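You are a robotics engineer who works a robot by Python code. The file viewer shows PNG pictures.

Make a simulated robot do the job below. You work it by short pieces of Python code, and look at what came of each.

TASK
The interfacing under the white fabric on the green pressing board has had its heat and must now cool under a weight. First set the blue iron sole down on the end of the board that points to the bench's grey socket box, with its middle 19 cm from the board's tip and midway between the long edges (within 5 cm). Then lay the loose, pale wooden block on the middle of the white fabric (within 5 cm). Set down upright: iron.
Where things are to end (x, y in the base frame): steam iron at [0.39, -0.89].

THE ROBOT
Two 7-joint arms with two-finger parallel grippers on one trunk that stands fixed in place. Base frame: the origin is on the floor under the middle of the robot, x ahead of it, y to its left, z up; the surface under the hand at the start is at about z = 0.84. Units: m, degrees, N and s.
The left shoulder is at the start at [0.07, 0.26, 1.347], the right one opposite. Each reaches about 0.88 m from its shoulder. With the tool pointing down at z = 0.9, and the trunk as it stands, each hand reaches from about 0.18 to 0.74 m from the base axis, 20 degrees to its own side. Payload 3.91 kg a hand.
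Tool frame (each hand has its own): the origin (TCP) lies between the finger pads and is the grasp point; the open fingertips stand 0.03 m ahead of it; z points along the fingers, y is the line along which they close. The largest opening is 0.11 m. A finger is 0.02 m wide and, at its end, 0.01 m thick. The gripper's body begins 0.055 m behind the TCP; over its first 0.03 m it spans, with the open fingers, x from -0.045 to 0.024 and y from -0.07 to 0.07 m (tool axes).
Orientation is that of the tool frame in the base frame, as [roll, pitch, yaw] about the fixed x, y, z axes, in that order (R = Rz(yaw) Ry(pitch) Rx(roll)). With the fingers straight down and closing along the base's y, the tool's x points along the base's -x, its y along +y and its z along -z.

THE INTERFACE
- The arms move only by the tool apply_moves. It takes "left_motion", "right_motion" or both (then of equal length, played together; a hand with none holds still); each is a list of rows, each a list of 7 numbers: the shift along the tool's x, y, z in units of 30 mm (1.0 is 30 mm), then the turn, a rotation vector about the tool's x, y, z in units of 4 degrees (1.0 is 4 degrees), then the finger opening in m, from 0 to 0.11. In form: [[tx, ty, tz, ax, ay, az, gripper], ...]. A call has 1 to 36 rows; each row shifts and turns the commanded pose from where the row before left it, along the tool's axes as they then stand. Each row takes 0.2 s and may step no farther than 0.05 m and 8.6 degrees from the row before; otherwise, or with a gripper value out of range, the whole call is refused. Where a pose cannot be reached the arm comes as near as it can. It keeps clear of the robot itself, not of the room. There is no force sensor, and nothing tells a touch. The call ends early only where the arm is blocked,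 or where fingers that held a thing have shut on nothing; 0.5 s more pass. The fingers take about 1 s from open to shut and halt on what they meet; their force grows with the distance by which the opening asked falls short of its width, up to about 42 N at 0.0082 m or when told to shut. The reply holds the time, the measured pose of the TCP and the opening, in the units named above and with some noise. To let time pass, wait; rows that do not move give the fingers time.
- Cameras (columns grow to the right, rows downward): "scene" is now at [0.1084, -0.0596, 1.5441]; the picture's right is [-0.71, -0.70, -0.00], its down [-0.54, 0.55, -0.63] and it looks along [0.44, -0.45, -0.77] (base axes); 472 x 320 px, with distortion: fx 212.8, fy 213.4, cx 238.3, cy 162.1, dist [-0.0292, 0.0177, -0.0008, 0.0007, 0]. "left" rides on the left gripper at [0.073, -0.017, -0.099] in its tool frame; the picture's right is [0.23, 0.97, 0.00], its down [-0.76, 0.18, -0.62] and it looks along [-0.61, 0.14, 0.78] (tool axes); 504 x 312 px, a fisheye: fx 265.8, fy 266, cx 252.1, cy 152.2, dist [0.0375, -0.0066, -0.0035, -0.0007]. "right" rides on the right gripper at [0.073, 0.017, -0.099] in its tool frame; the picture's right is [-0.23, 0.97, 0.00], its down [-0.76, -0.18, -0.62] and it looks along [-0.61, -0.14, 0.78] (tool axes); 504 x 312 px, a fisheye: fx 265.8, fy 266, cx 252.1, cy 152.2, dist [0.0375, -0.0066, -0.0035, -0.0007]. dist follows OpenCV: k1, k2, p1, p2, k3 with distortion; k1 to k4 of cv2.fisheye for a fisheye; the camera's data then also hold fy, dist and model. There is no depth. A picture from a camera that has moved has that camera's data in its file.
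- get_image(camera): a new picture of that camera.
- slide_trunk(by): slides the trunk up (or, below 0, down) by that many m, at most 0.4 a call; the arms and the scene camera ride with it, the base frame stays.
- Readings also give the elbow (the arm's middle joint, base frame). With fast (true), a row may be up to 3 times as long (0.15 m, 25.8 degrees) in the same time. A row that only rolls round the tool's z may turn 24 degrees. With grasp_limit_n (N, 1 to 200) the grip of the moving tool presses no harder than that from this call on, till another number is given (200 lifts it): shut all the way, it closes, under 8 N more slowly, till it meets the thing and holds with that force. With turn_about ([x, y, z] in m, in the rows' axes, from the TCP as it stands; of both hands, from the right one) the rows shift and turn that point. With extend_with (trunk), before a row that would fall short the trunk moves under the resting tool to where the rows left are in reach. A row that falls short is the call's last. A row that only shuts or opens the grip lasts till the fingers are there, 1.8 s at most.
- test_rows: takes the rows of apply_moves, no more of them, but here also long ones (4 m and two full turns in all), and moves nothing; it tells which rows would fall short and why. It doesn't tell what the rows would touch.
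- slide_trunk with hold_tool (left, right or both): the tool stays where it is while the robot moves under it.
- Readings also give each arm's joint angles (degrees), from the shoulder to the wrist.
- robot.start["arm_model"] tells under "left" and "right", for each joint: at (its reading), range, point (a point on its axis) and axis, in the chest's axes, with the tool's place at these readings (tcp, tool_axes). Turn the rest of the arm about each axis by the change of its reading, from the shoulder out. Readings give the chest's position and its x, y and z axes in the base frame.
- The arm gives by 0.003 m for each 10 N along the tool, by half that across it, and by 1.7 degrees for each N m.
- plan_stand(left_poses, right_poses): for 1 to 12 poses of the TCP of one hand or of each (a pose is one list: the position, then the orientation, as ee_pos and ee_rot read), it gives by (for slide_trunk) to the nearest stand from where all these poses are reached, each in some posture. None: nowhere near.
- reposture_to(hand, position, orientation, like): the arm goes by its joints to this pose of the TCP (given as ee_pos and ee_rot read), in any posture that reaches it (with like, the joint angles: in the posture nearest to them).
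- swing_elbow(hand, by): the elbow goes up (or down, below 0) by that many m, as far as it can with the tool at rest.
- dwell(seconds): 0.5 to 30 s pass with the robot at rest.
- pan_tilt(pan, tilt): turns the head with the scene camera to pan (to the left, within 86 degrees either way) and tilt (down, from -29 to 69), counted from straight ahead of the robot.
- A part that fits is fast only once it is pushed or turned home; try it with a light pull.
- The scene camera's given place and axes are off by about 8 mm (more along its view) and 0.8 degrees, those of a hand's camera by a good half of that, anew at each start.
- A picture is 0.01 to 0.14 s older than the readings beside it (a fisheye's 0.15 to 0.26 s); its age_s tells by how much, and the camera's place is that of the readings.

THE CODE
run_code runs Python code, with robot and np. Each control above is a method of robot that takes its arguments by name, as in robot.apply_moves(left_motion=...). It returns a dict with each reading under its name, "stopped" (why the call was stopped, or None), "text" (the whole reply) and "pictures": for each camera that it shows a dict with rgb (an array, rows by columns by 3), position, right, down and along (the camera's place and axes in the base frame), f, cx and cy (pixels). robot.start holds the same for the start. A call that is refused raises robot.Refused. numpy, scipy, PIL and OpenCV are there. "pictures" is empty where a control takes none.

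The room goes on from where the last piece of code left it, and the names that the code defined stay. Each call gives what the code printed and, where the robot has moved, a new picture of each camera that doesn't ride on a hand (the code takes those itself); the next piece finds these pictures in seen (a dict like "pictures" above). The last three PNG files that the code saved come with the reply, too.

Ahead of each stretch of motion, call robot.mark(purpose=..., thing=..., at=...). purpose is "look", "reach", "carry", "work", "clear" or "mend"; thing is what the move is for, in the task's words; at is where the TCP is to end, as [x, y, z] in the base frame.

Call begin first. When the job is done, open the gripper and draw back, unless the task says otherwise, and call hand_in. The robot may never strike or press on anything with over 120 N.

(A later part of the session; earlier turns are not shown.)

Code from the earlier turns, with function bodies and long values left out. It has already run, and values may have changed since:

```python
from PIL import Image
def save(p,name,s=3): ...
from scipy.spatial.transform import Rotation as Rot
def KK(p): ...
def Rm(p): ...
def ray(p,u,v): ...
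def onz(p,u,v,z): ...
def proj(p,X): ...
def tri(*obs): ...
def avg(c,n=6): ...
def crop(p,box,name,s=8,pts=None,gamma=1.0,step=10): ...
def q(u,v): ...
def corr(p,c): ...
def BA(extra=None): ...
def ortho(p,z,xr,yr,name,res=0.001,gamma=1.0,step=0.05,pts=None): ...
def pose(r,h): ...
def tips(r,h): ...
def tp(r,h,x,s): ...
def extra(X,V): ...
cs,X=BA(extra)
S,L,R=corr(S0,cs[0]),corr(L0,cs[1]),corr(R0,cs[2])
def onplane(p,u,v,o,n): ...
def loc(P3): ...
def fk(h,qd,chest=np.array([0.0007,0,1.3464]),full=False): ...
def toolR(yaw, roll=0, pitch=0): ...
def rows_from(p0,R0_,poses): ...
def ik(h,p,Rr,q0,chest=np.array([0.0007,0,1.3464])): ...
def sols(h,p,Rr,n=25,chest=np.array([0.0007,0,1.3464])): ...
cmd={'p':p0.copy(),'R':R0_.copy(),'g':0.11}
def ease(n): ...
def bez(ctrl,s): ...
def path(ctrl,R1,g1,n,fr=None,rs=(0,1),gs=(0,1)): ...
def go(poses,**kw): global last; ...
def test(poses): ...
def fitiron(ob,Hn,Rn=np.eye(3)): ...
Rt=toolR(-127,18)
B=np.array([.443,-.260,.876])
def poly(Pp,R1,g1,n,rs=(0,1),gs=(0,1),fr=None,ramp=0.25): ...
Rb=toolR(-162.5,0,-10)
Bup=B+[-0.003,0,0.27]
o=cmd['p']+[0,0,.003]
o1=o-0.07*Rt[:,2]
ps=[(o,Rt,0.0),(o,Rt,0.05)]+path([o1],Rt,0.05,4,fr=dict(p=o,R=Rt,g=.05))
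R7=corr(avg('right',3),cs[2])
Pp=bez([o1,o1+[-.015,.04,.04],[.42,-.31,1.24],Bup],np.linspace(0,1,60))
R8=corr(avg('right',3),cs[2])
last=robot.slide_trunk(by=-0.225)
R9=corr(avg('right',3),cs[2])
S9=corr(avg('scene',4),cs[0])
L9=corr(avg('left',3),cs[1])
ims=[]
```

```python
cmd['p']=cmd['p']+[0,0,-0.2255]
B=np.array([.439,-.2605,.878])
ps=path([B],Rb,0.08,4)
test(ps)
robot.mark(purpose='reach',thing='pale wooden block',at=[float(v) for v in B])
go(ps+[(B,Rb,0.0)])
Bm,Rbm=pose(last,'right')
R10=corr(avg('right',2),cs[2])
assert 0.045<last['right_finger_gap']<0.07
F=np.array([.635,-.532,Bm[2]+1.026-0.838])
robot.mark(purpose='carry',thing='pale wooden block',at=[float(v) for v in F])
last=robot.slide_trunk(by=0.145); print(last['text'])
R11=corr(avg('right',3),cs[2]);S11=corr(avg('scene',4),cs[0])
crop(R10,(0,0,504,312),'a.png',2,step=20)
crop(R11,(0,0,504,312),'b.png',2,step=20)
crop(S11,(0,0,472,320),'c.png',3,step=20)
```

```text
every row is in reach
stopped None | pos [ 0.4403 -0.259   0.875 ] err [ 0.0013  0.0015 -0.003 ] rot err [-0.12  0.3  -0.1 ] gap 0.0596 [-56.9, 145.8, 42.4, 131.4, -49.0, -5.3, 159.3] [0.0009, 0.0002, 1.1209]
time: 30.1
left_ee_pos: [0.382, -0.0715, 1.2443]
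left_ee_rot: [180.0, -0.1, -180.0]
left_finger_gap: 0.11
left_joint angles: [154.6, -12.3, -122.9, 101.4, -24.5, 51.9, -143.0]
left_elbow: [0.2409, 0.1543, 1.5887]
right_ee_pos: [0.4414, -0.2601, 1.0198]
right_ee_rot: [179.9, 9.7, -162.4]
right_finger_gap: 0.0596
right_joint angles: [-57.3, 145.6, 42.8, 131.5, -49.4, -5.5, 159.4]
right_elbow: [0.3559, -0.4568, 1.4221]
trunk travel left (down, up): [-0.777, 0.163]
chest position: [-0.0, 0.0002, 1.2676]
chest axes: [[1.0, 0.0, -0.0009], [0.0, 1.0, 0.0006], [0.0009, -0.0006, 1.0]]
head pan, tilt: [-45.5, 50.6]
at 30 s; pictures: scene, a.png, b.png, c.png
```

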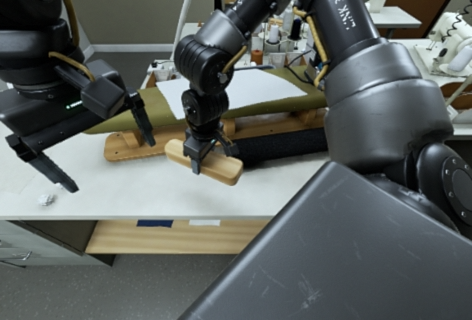

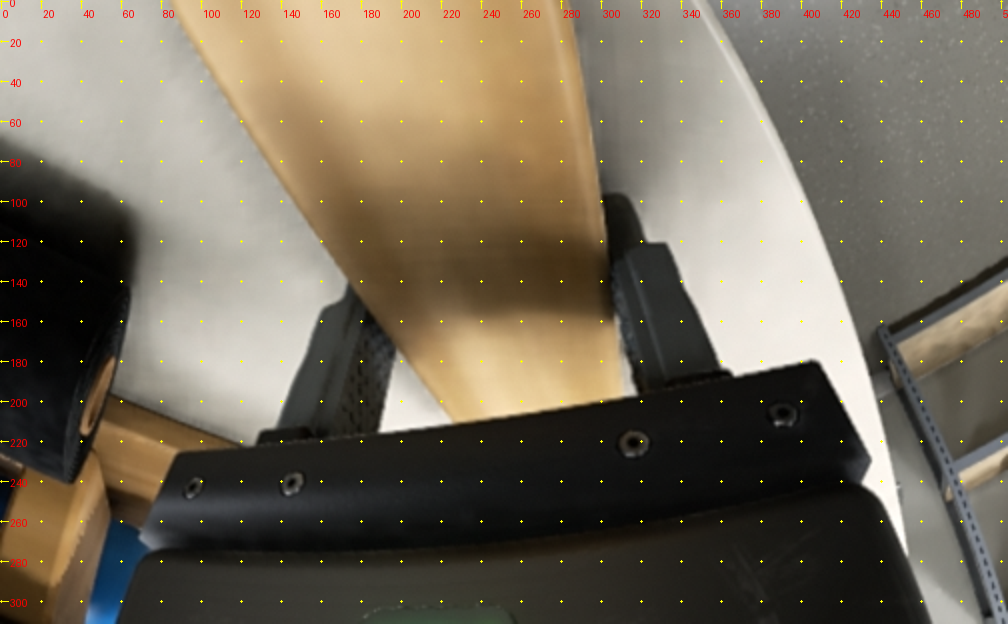

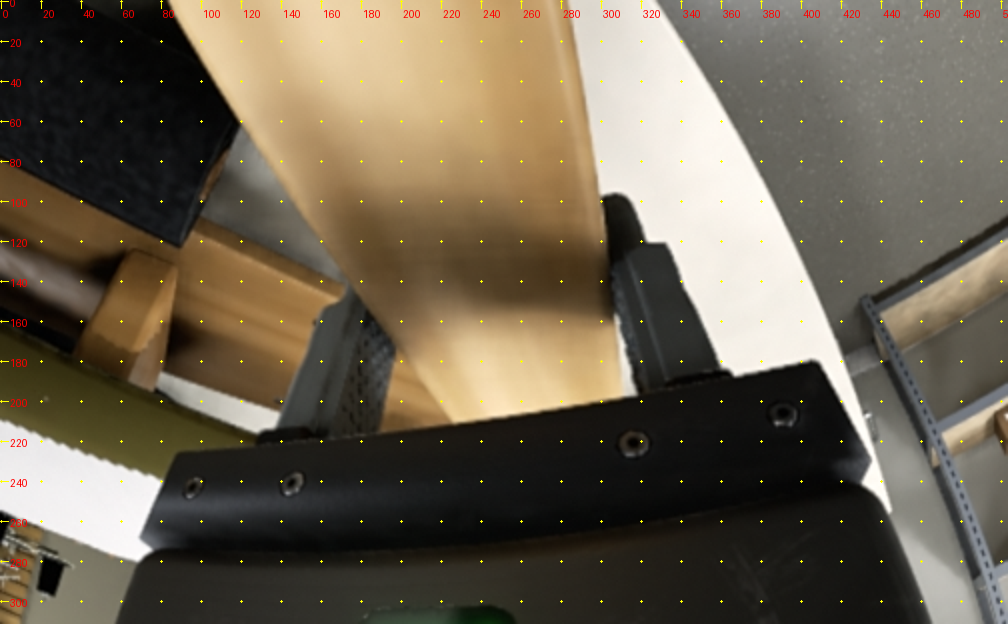

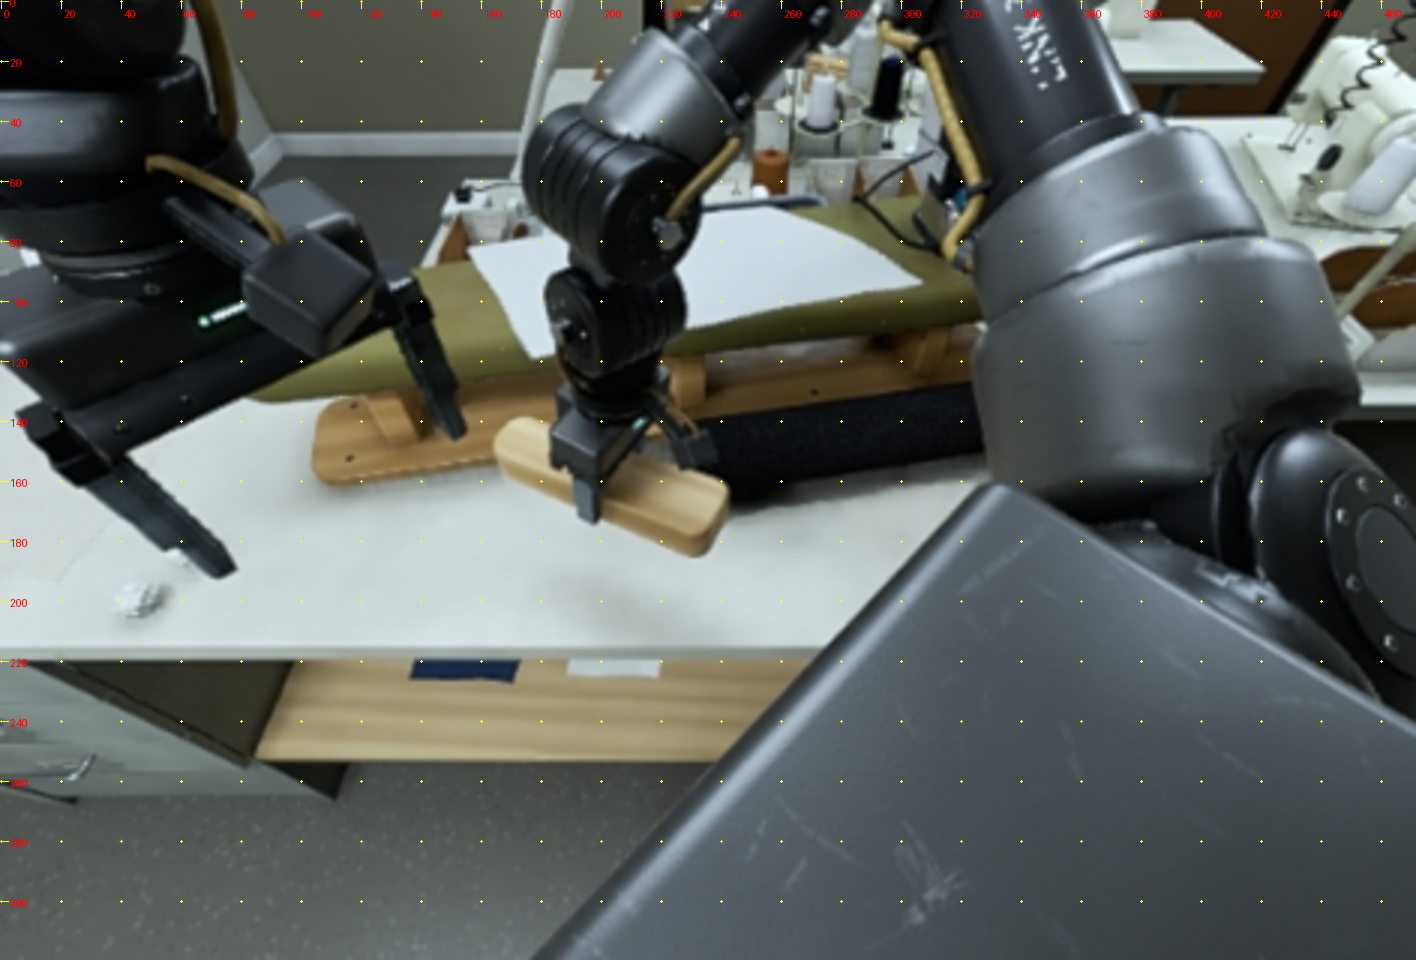

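```python
pm,Rm_=pose(last,'right'); cmd.update(p=pm,R=Rm_)
Rf=Rot.from_euler('z',33,degrees=True).as_matrix()@Rbm
F=np.array([.632,-.536,1.0625])
Pp=np.vstack([bez([pm,pm+[0,-.003,.125],F+[0,0,.09],F+[0,0,.015]],np.linspace(0,1,80)),F])
ps=poly(Pp,Rf,0.0,18,rs=(.1,.88),ramp=.45)
print(np.round([p for p,_,_ in ps],3))
r=robot.test_rows(right_motion=rows_from(cmd['p'],cmd['R'],ps)); print(r['text'])
assert 'every row' in r['text']
robot.mark(purpose='carry',thing='pale wooden block',at=[float(v) for v in F])
go(ps)
R12=corr(avg('right',3),cs[2]);S12=corr(avg('scene',4),cs[0]);L12=corr(avg('left',3),cs[1])
crop(R12,(0,0,504,312),'a.png',3,step=20)
crop(S12,(145,30,325,130),'b.png',8)
crop(L12,(0,60,150,220),'c.png',6)
```

```text
[[ 0.441 -0.26   1.023]
 [ 0.442 -0.261  1.033]
 [ 0.445 -0.266  1.048]
 [ 0.452 -0.276  1.066]
 [ 0.463 -0.292  1.083]
 [ 0.477 -0.314  1.098]
 [ 0.495 -0.339  1.109]
 [ 0.514 -0.366  1.118]
 [ 0.533 -0.394  1.123]
 [ 0.552 -0.422  1.125]
 [ 0.572 -0.449  1.125]
 [ 0.59  -0.476  1.122]
 [ 0.607 -0.5    1.115]
 [ 0.621 -0.52   1.105]
 [ 0.63  -0.533  1.091]
 [ 0.632 -0.536  1.076]
 [ 0.632 -0.536  1.066]
 [ 0.632 -0.536  1.062]]
every row is in reach
stopped None | pos [ 0.6285 -0.5374  1.0644] err [-0.0035 -0.0014  0.0019] rot err [ 0.17 -0.3   0.39] gap 0.0596 [-62.6, 142.0, 23.2, 58.0, -43.6, 47.1, 69.2] [0.0008, -0.0009, 1.2656]
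at 35 s; pictures: scene, a.png, b.png, c.png
```

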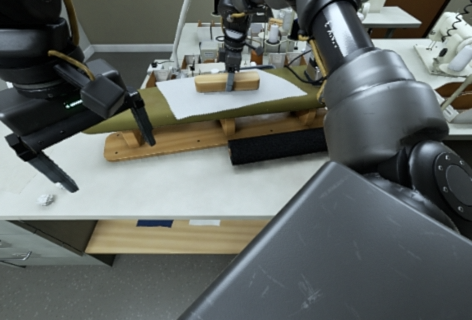

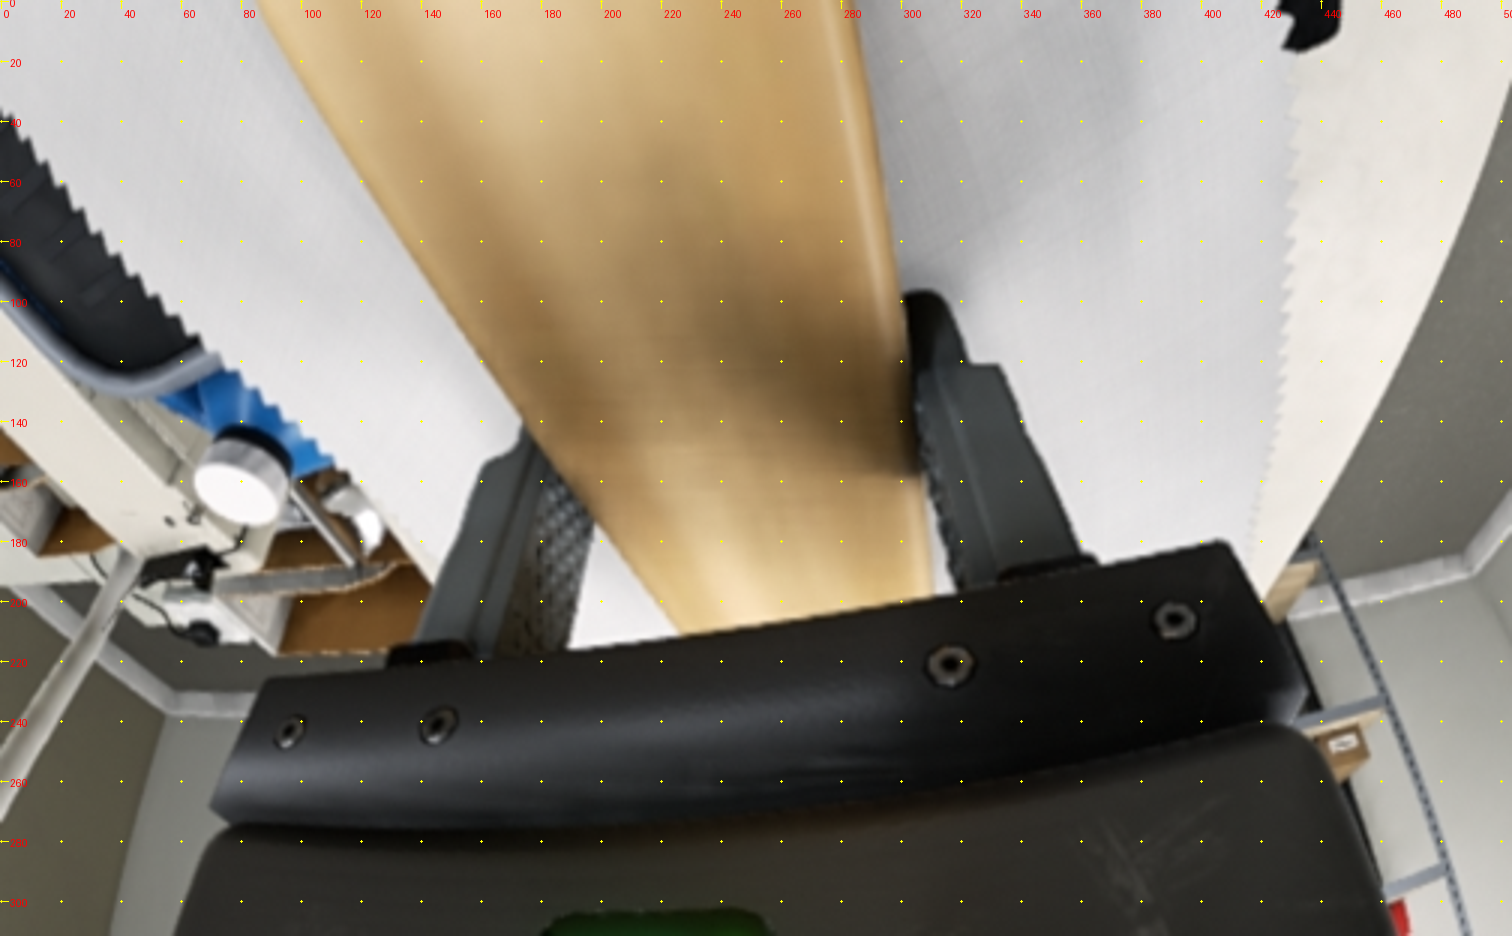

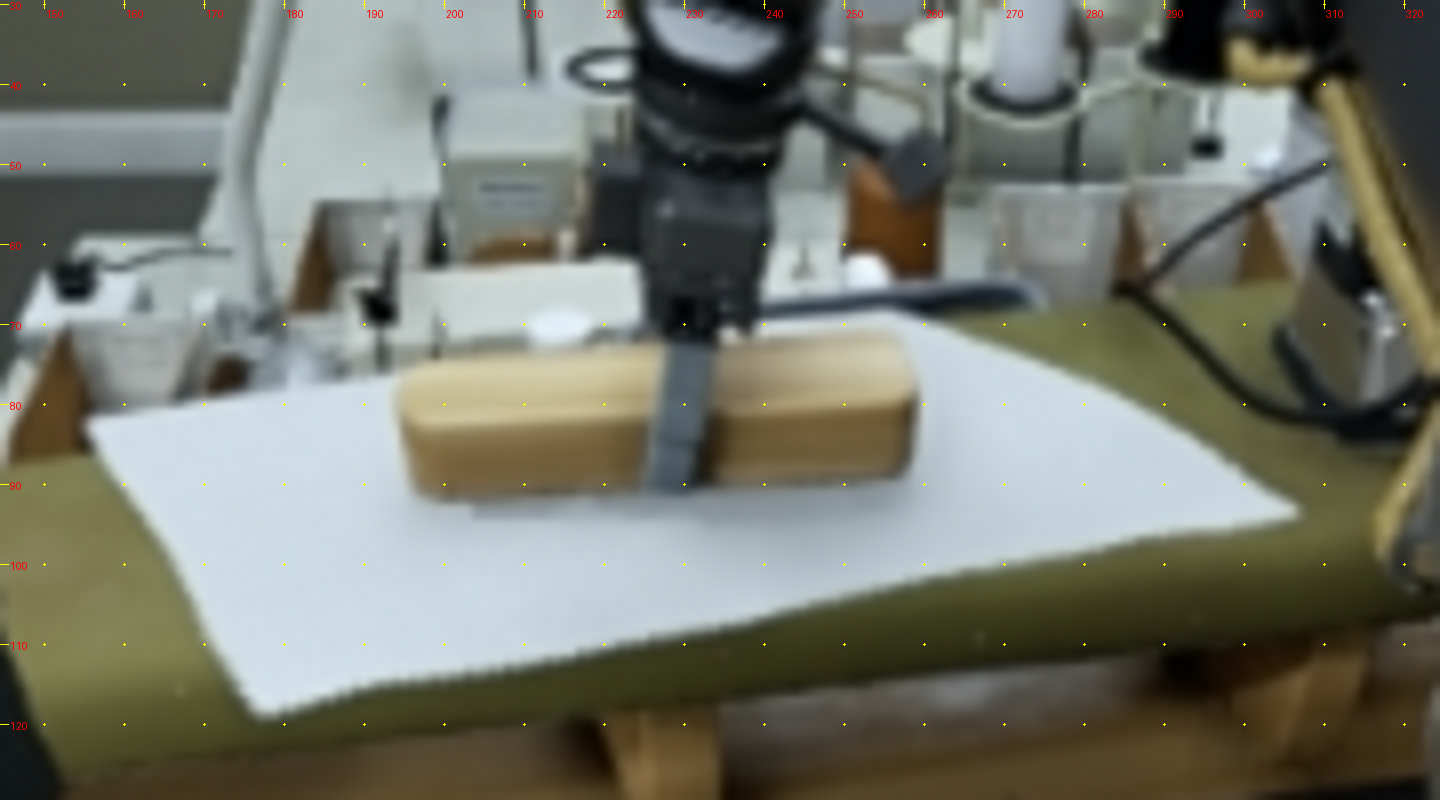

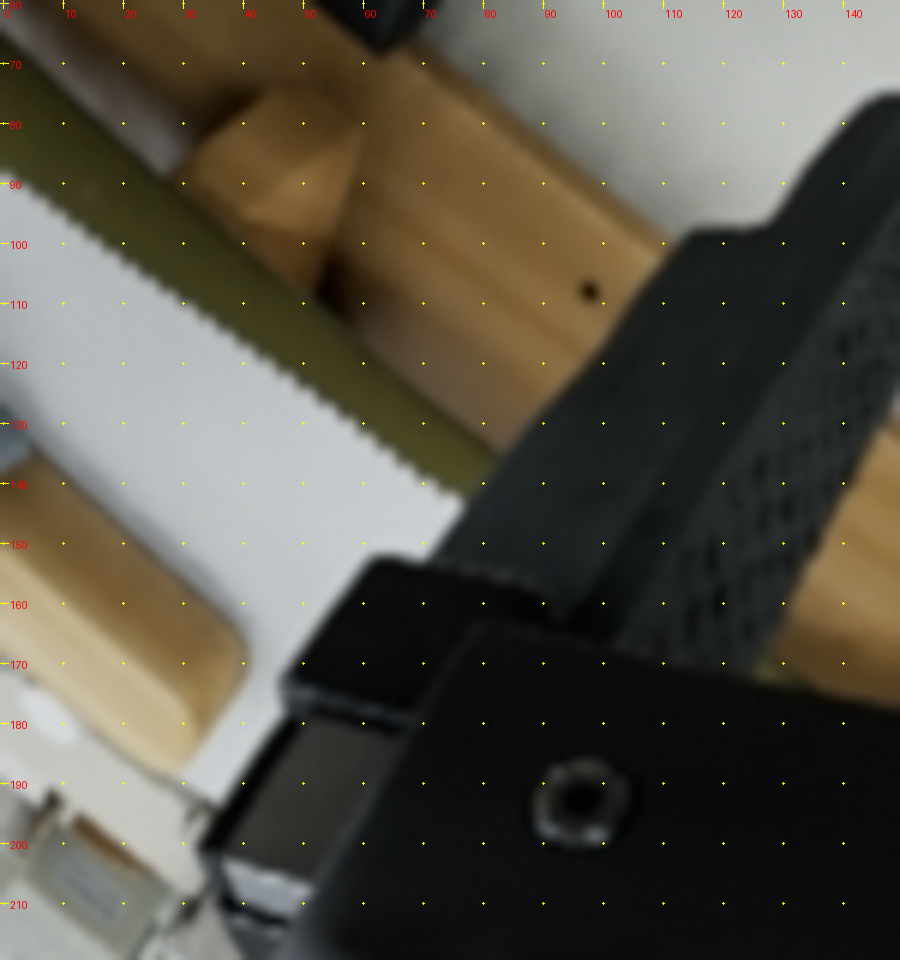

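```python
E=np.array([.44,-.50,1.24])
o=cmd['p'].copy(); fr=dict(p=o,R=cmd['R'],g=0.09)
Pp=np.vstack([o,bez([o+[0,0,.04],o+[-.005,0,.15],E],np.linspace(0,1,50))])
ps=[(o,cmd['R'],0.09)]+poly(Pp,cmd['R'],0.09,11,fr=fr,ramp=.35)
r=robot.test_rows(right_motion=rows_from(cmd['p'],cmd['R'],ps)); print(r['text'])
assert 'every row' in r['text']
robot.mark(purpose='clear',thing='pale wooden block',at=[float(v) for v in E])
go(ps)
R13=corr(avg('right',3),cs[2]);S13=corr(avg('scene',5),cs[0])
crop(R13,(0,0,504,312),'a.png',3,step=20)
crop(S13,(0,0,472,320),'b.png',3,step=20)
ortho(S13,1.026,(0.15,.95),(-1.15,-0.2),'c.png',res=0.0008,pts=[(.39,-.89),(.636,-.533)])
```

```text
every row is in reach
stopped None | pos [ 0.4361 -0.5006  1.2413] err [-0.0039 -0.0006  0.0013] rot err [ 0.1 -0.3 -0. ] gap 0.0896 [-12.1, 130.5, 14.4, 102.6, -66.5, 41.4, 73.3] [0.0005, -0.0005, 1.2656]
at 38 s; pictures: scene, a.png, b.png, c.png
```

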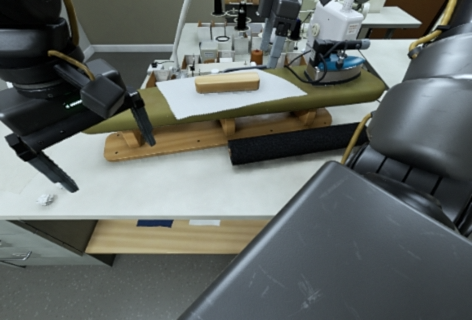

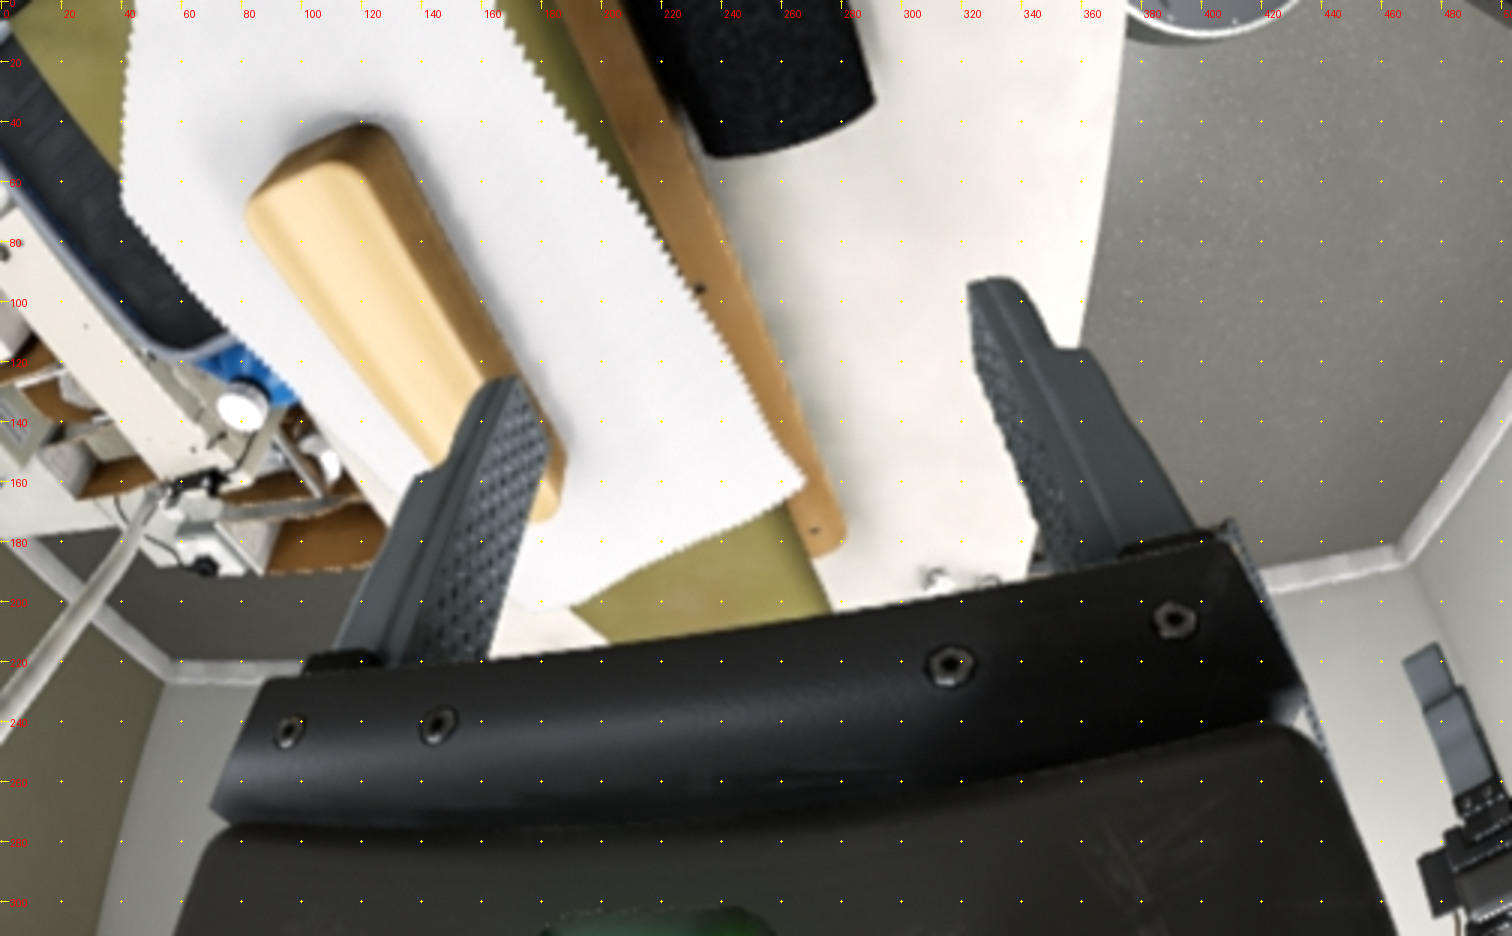

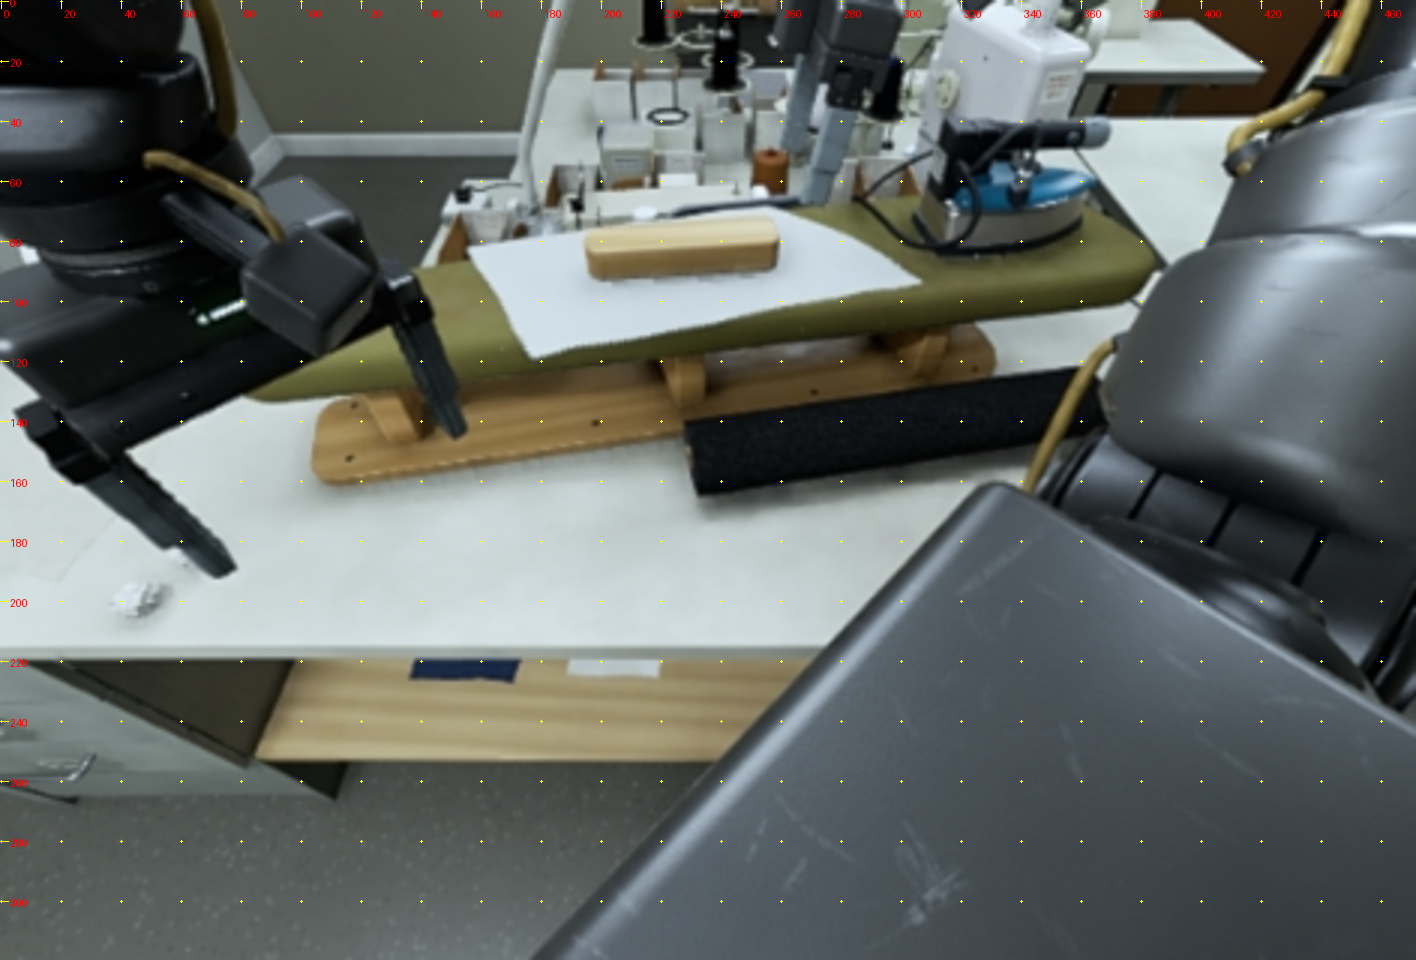

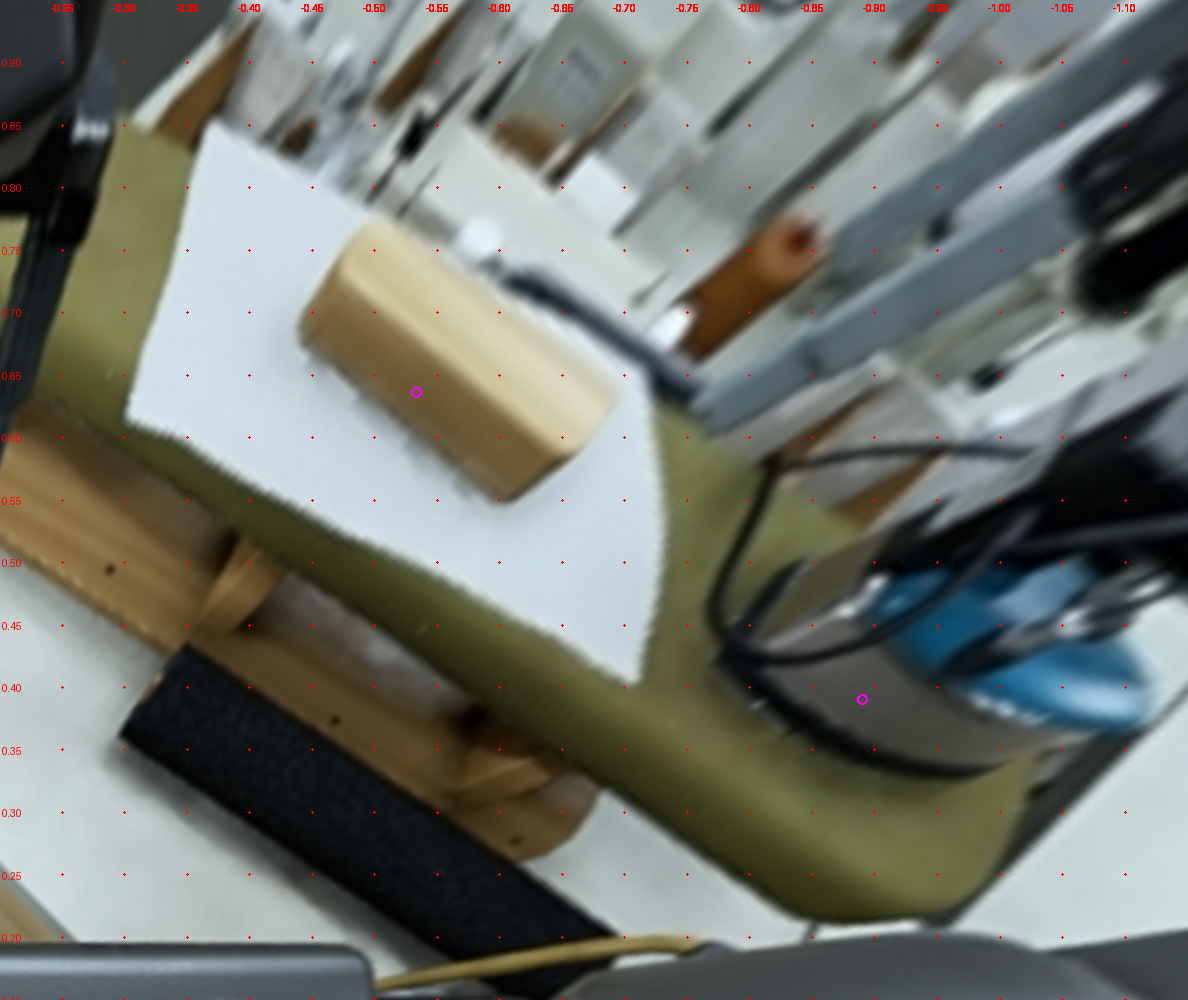

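Request:
hand_in()

```text
Handed in.
```

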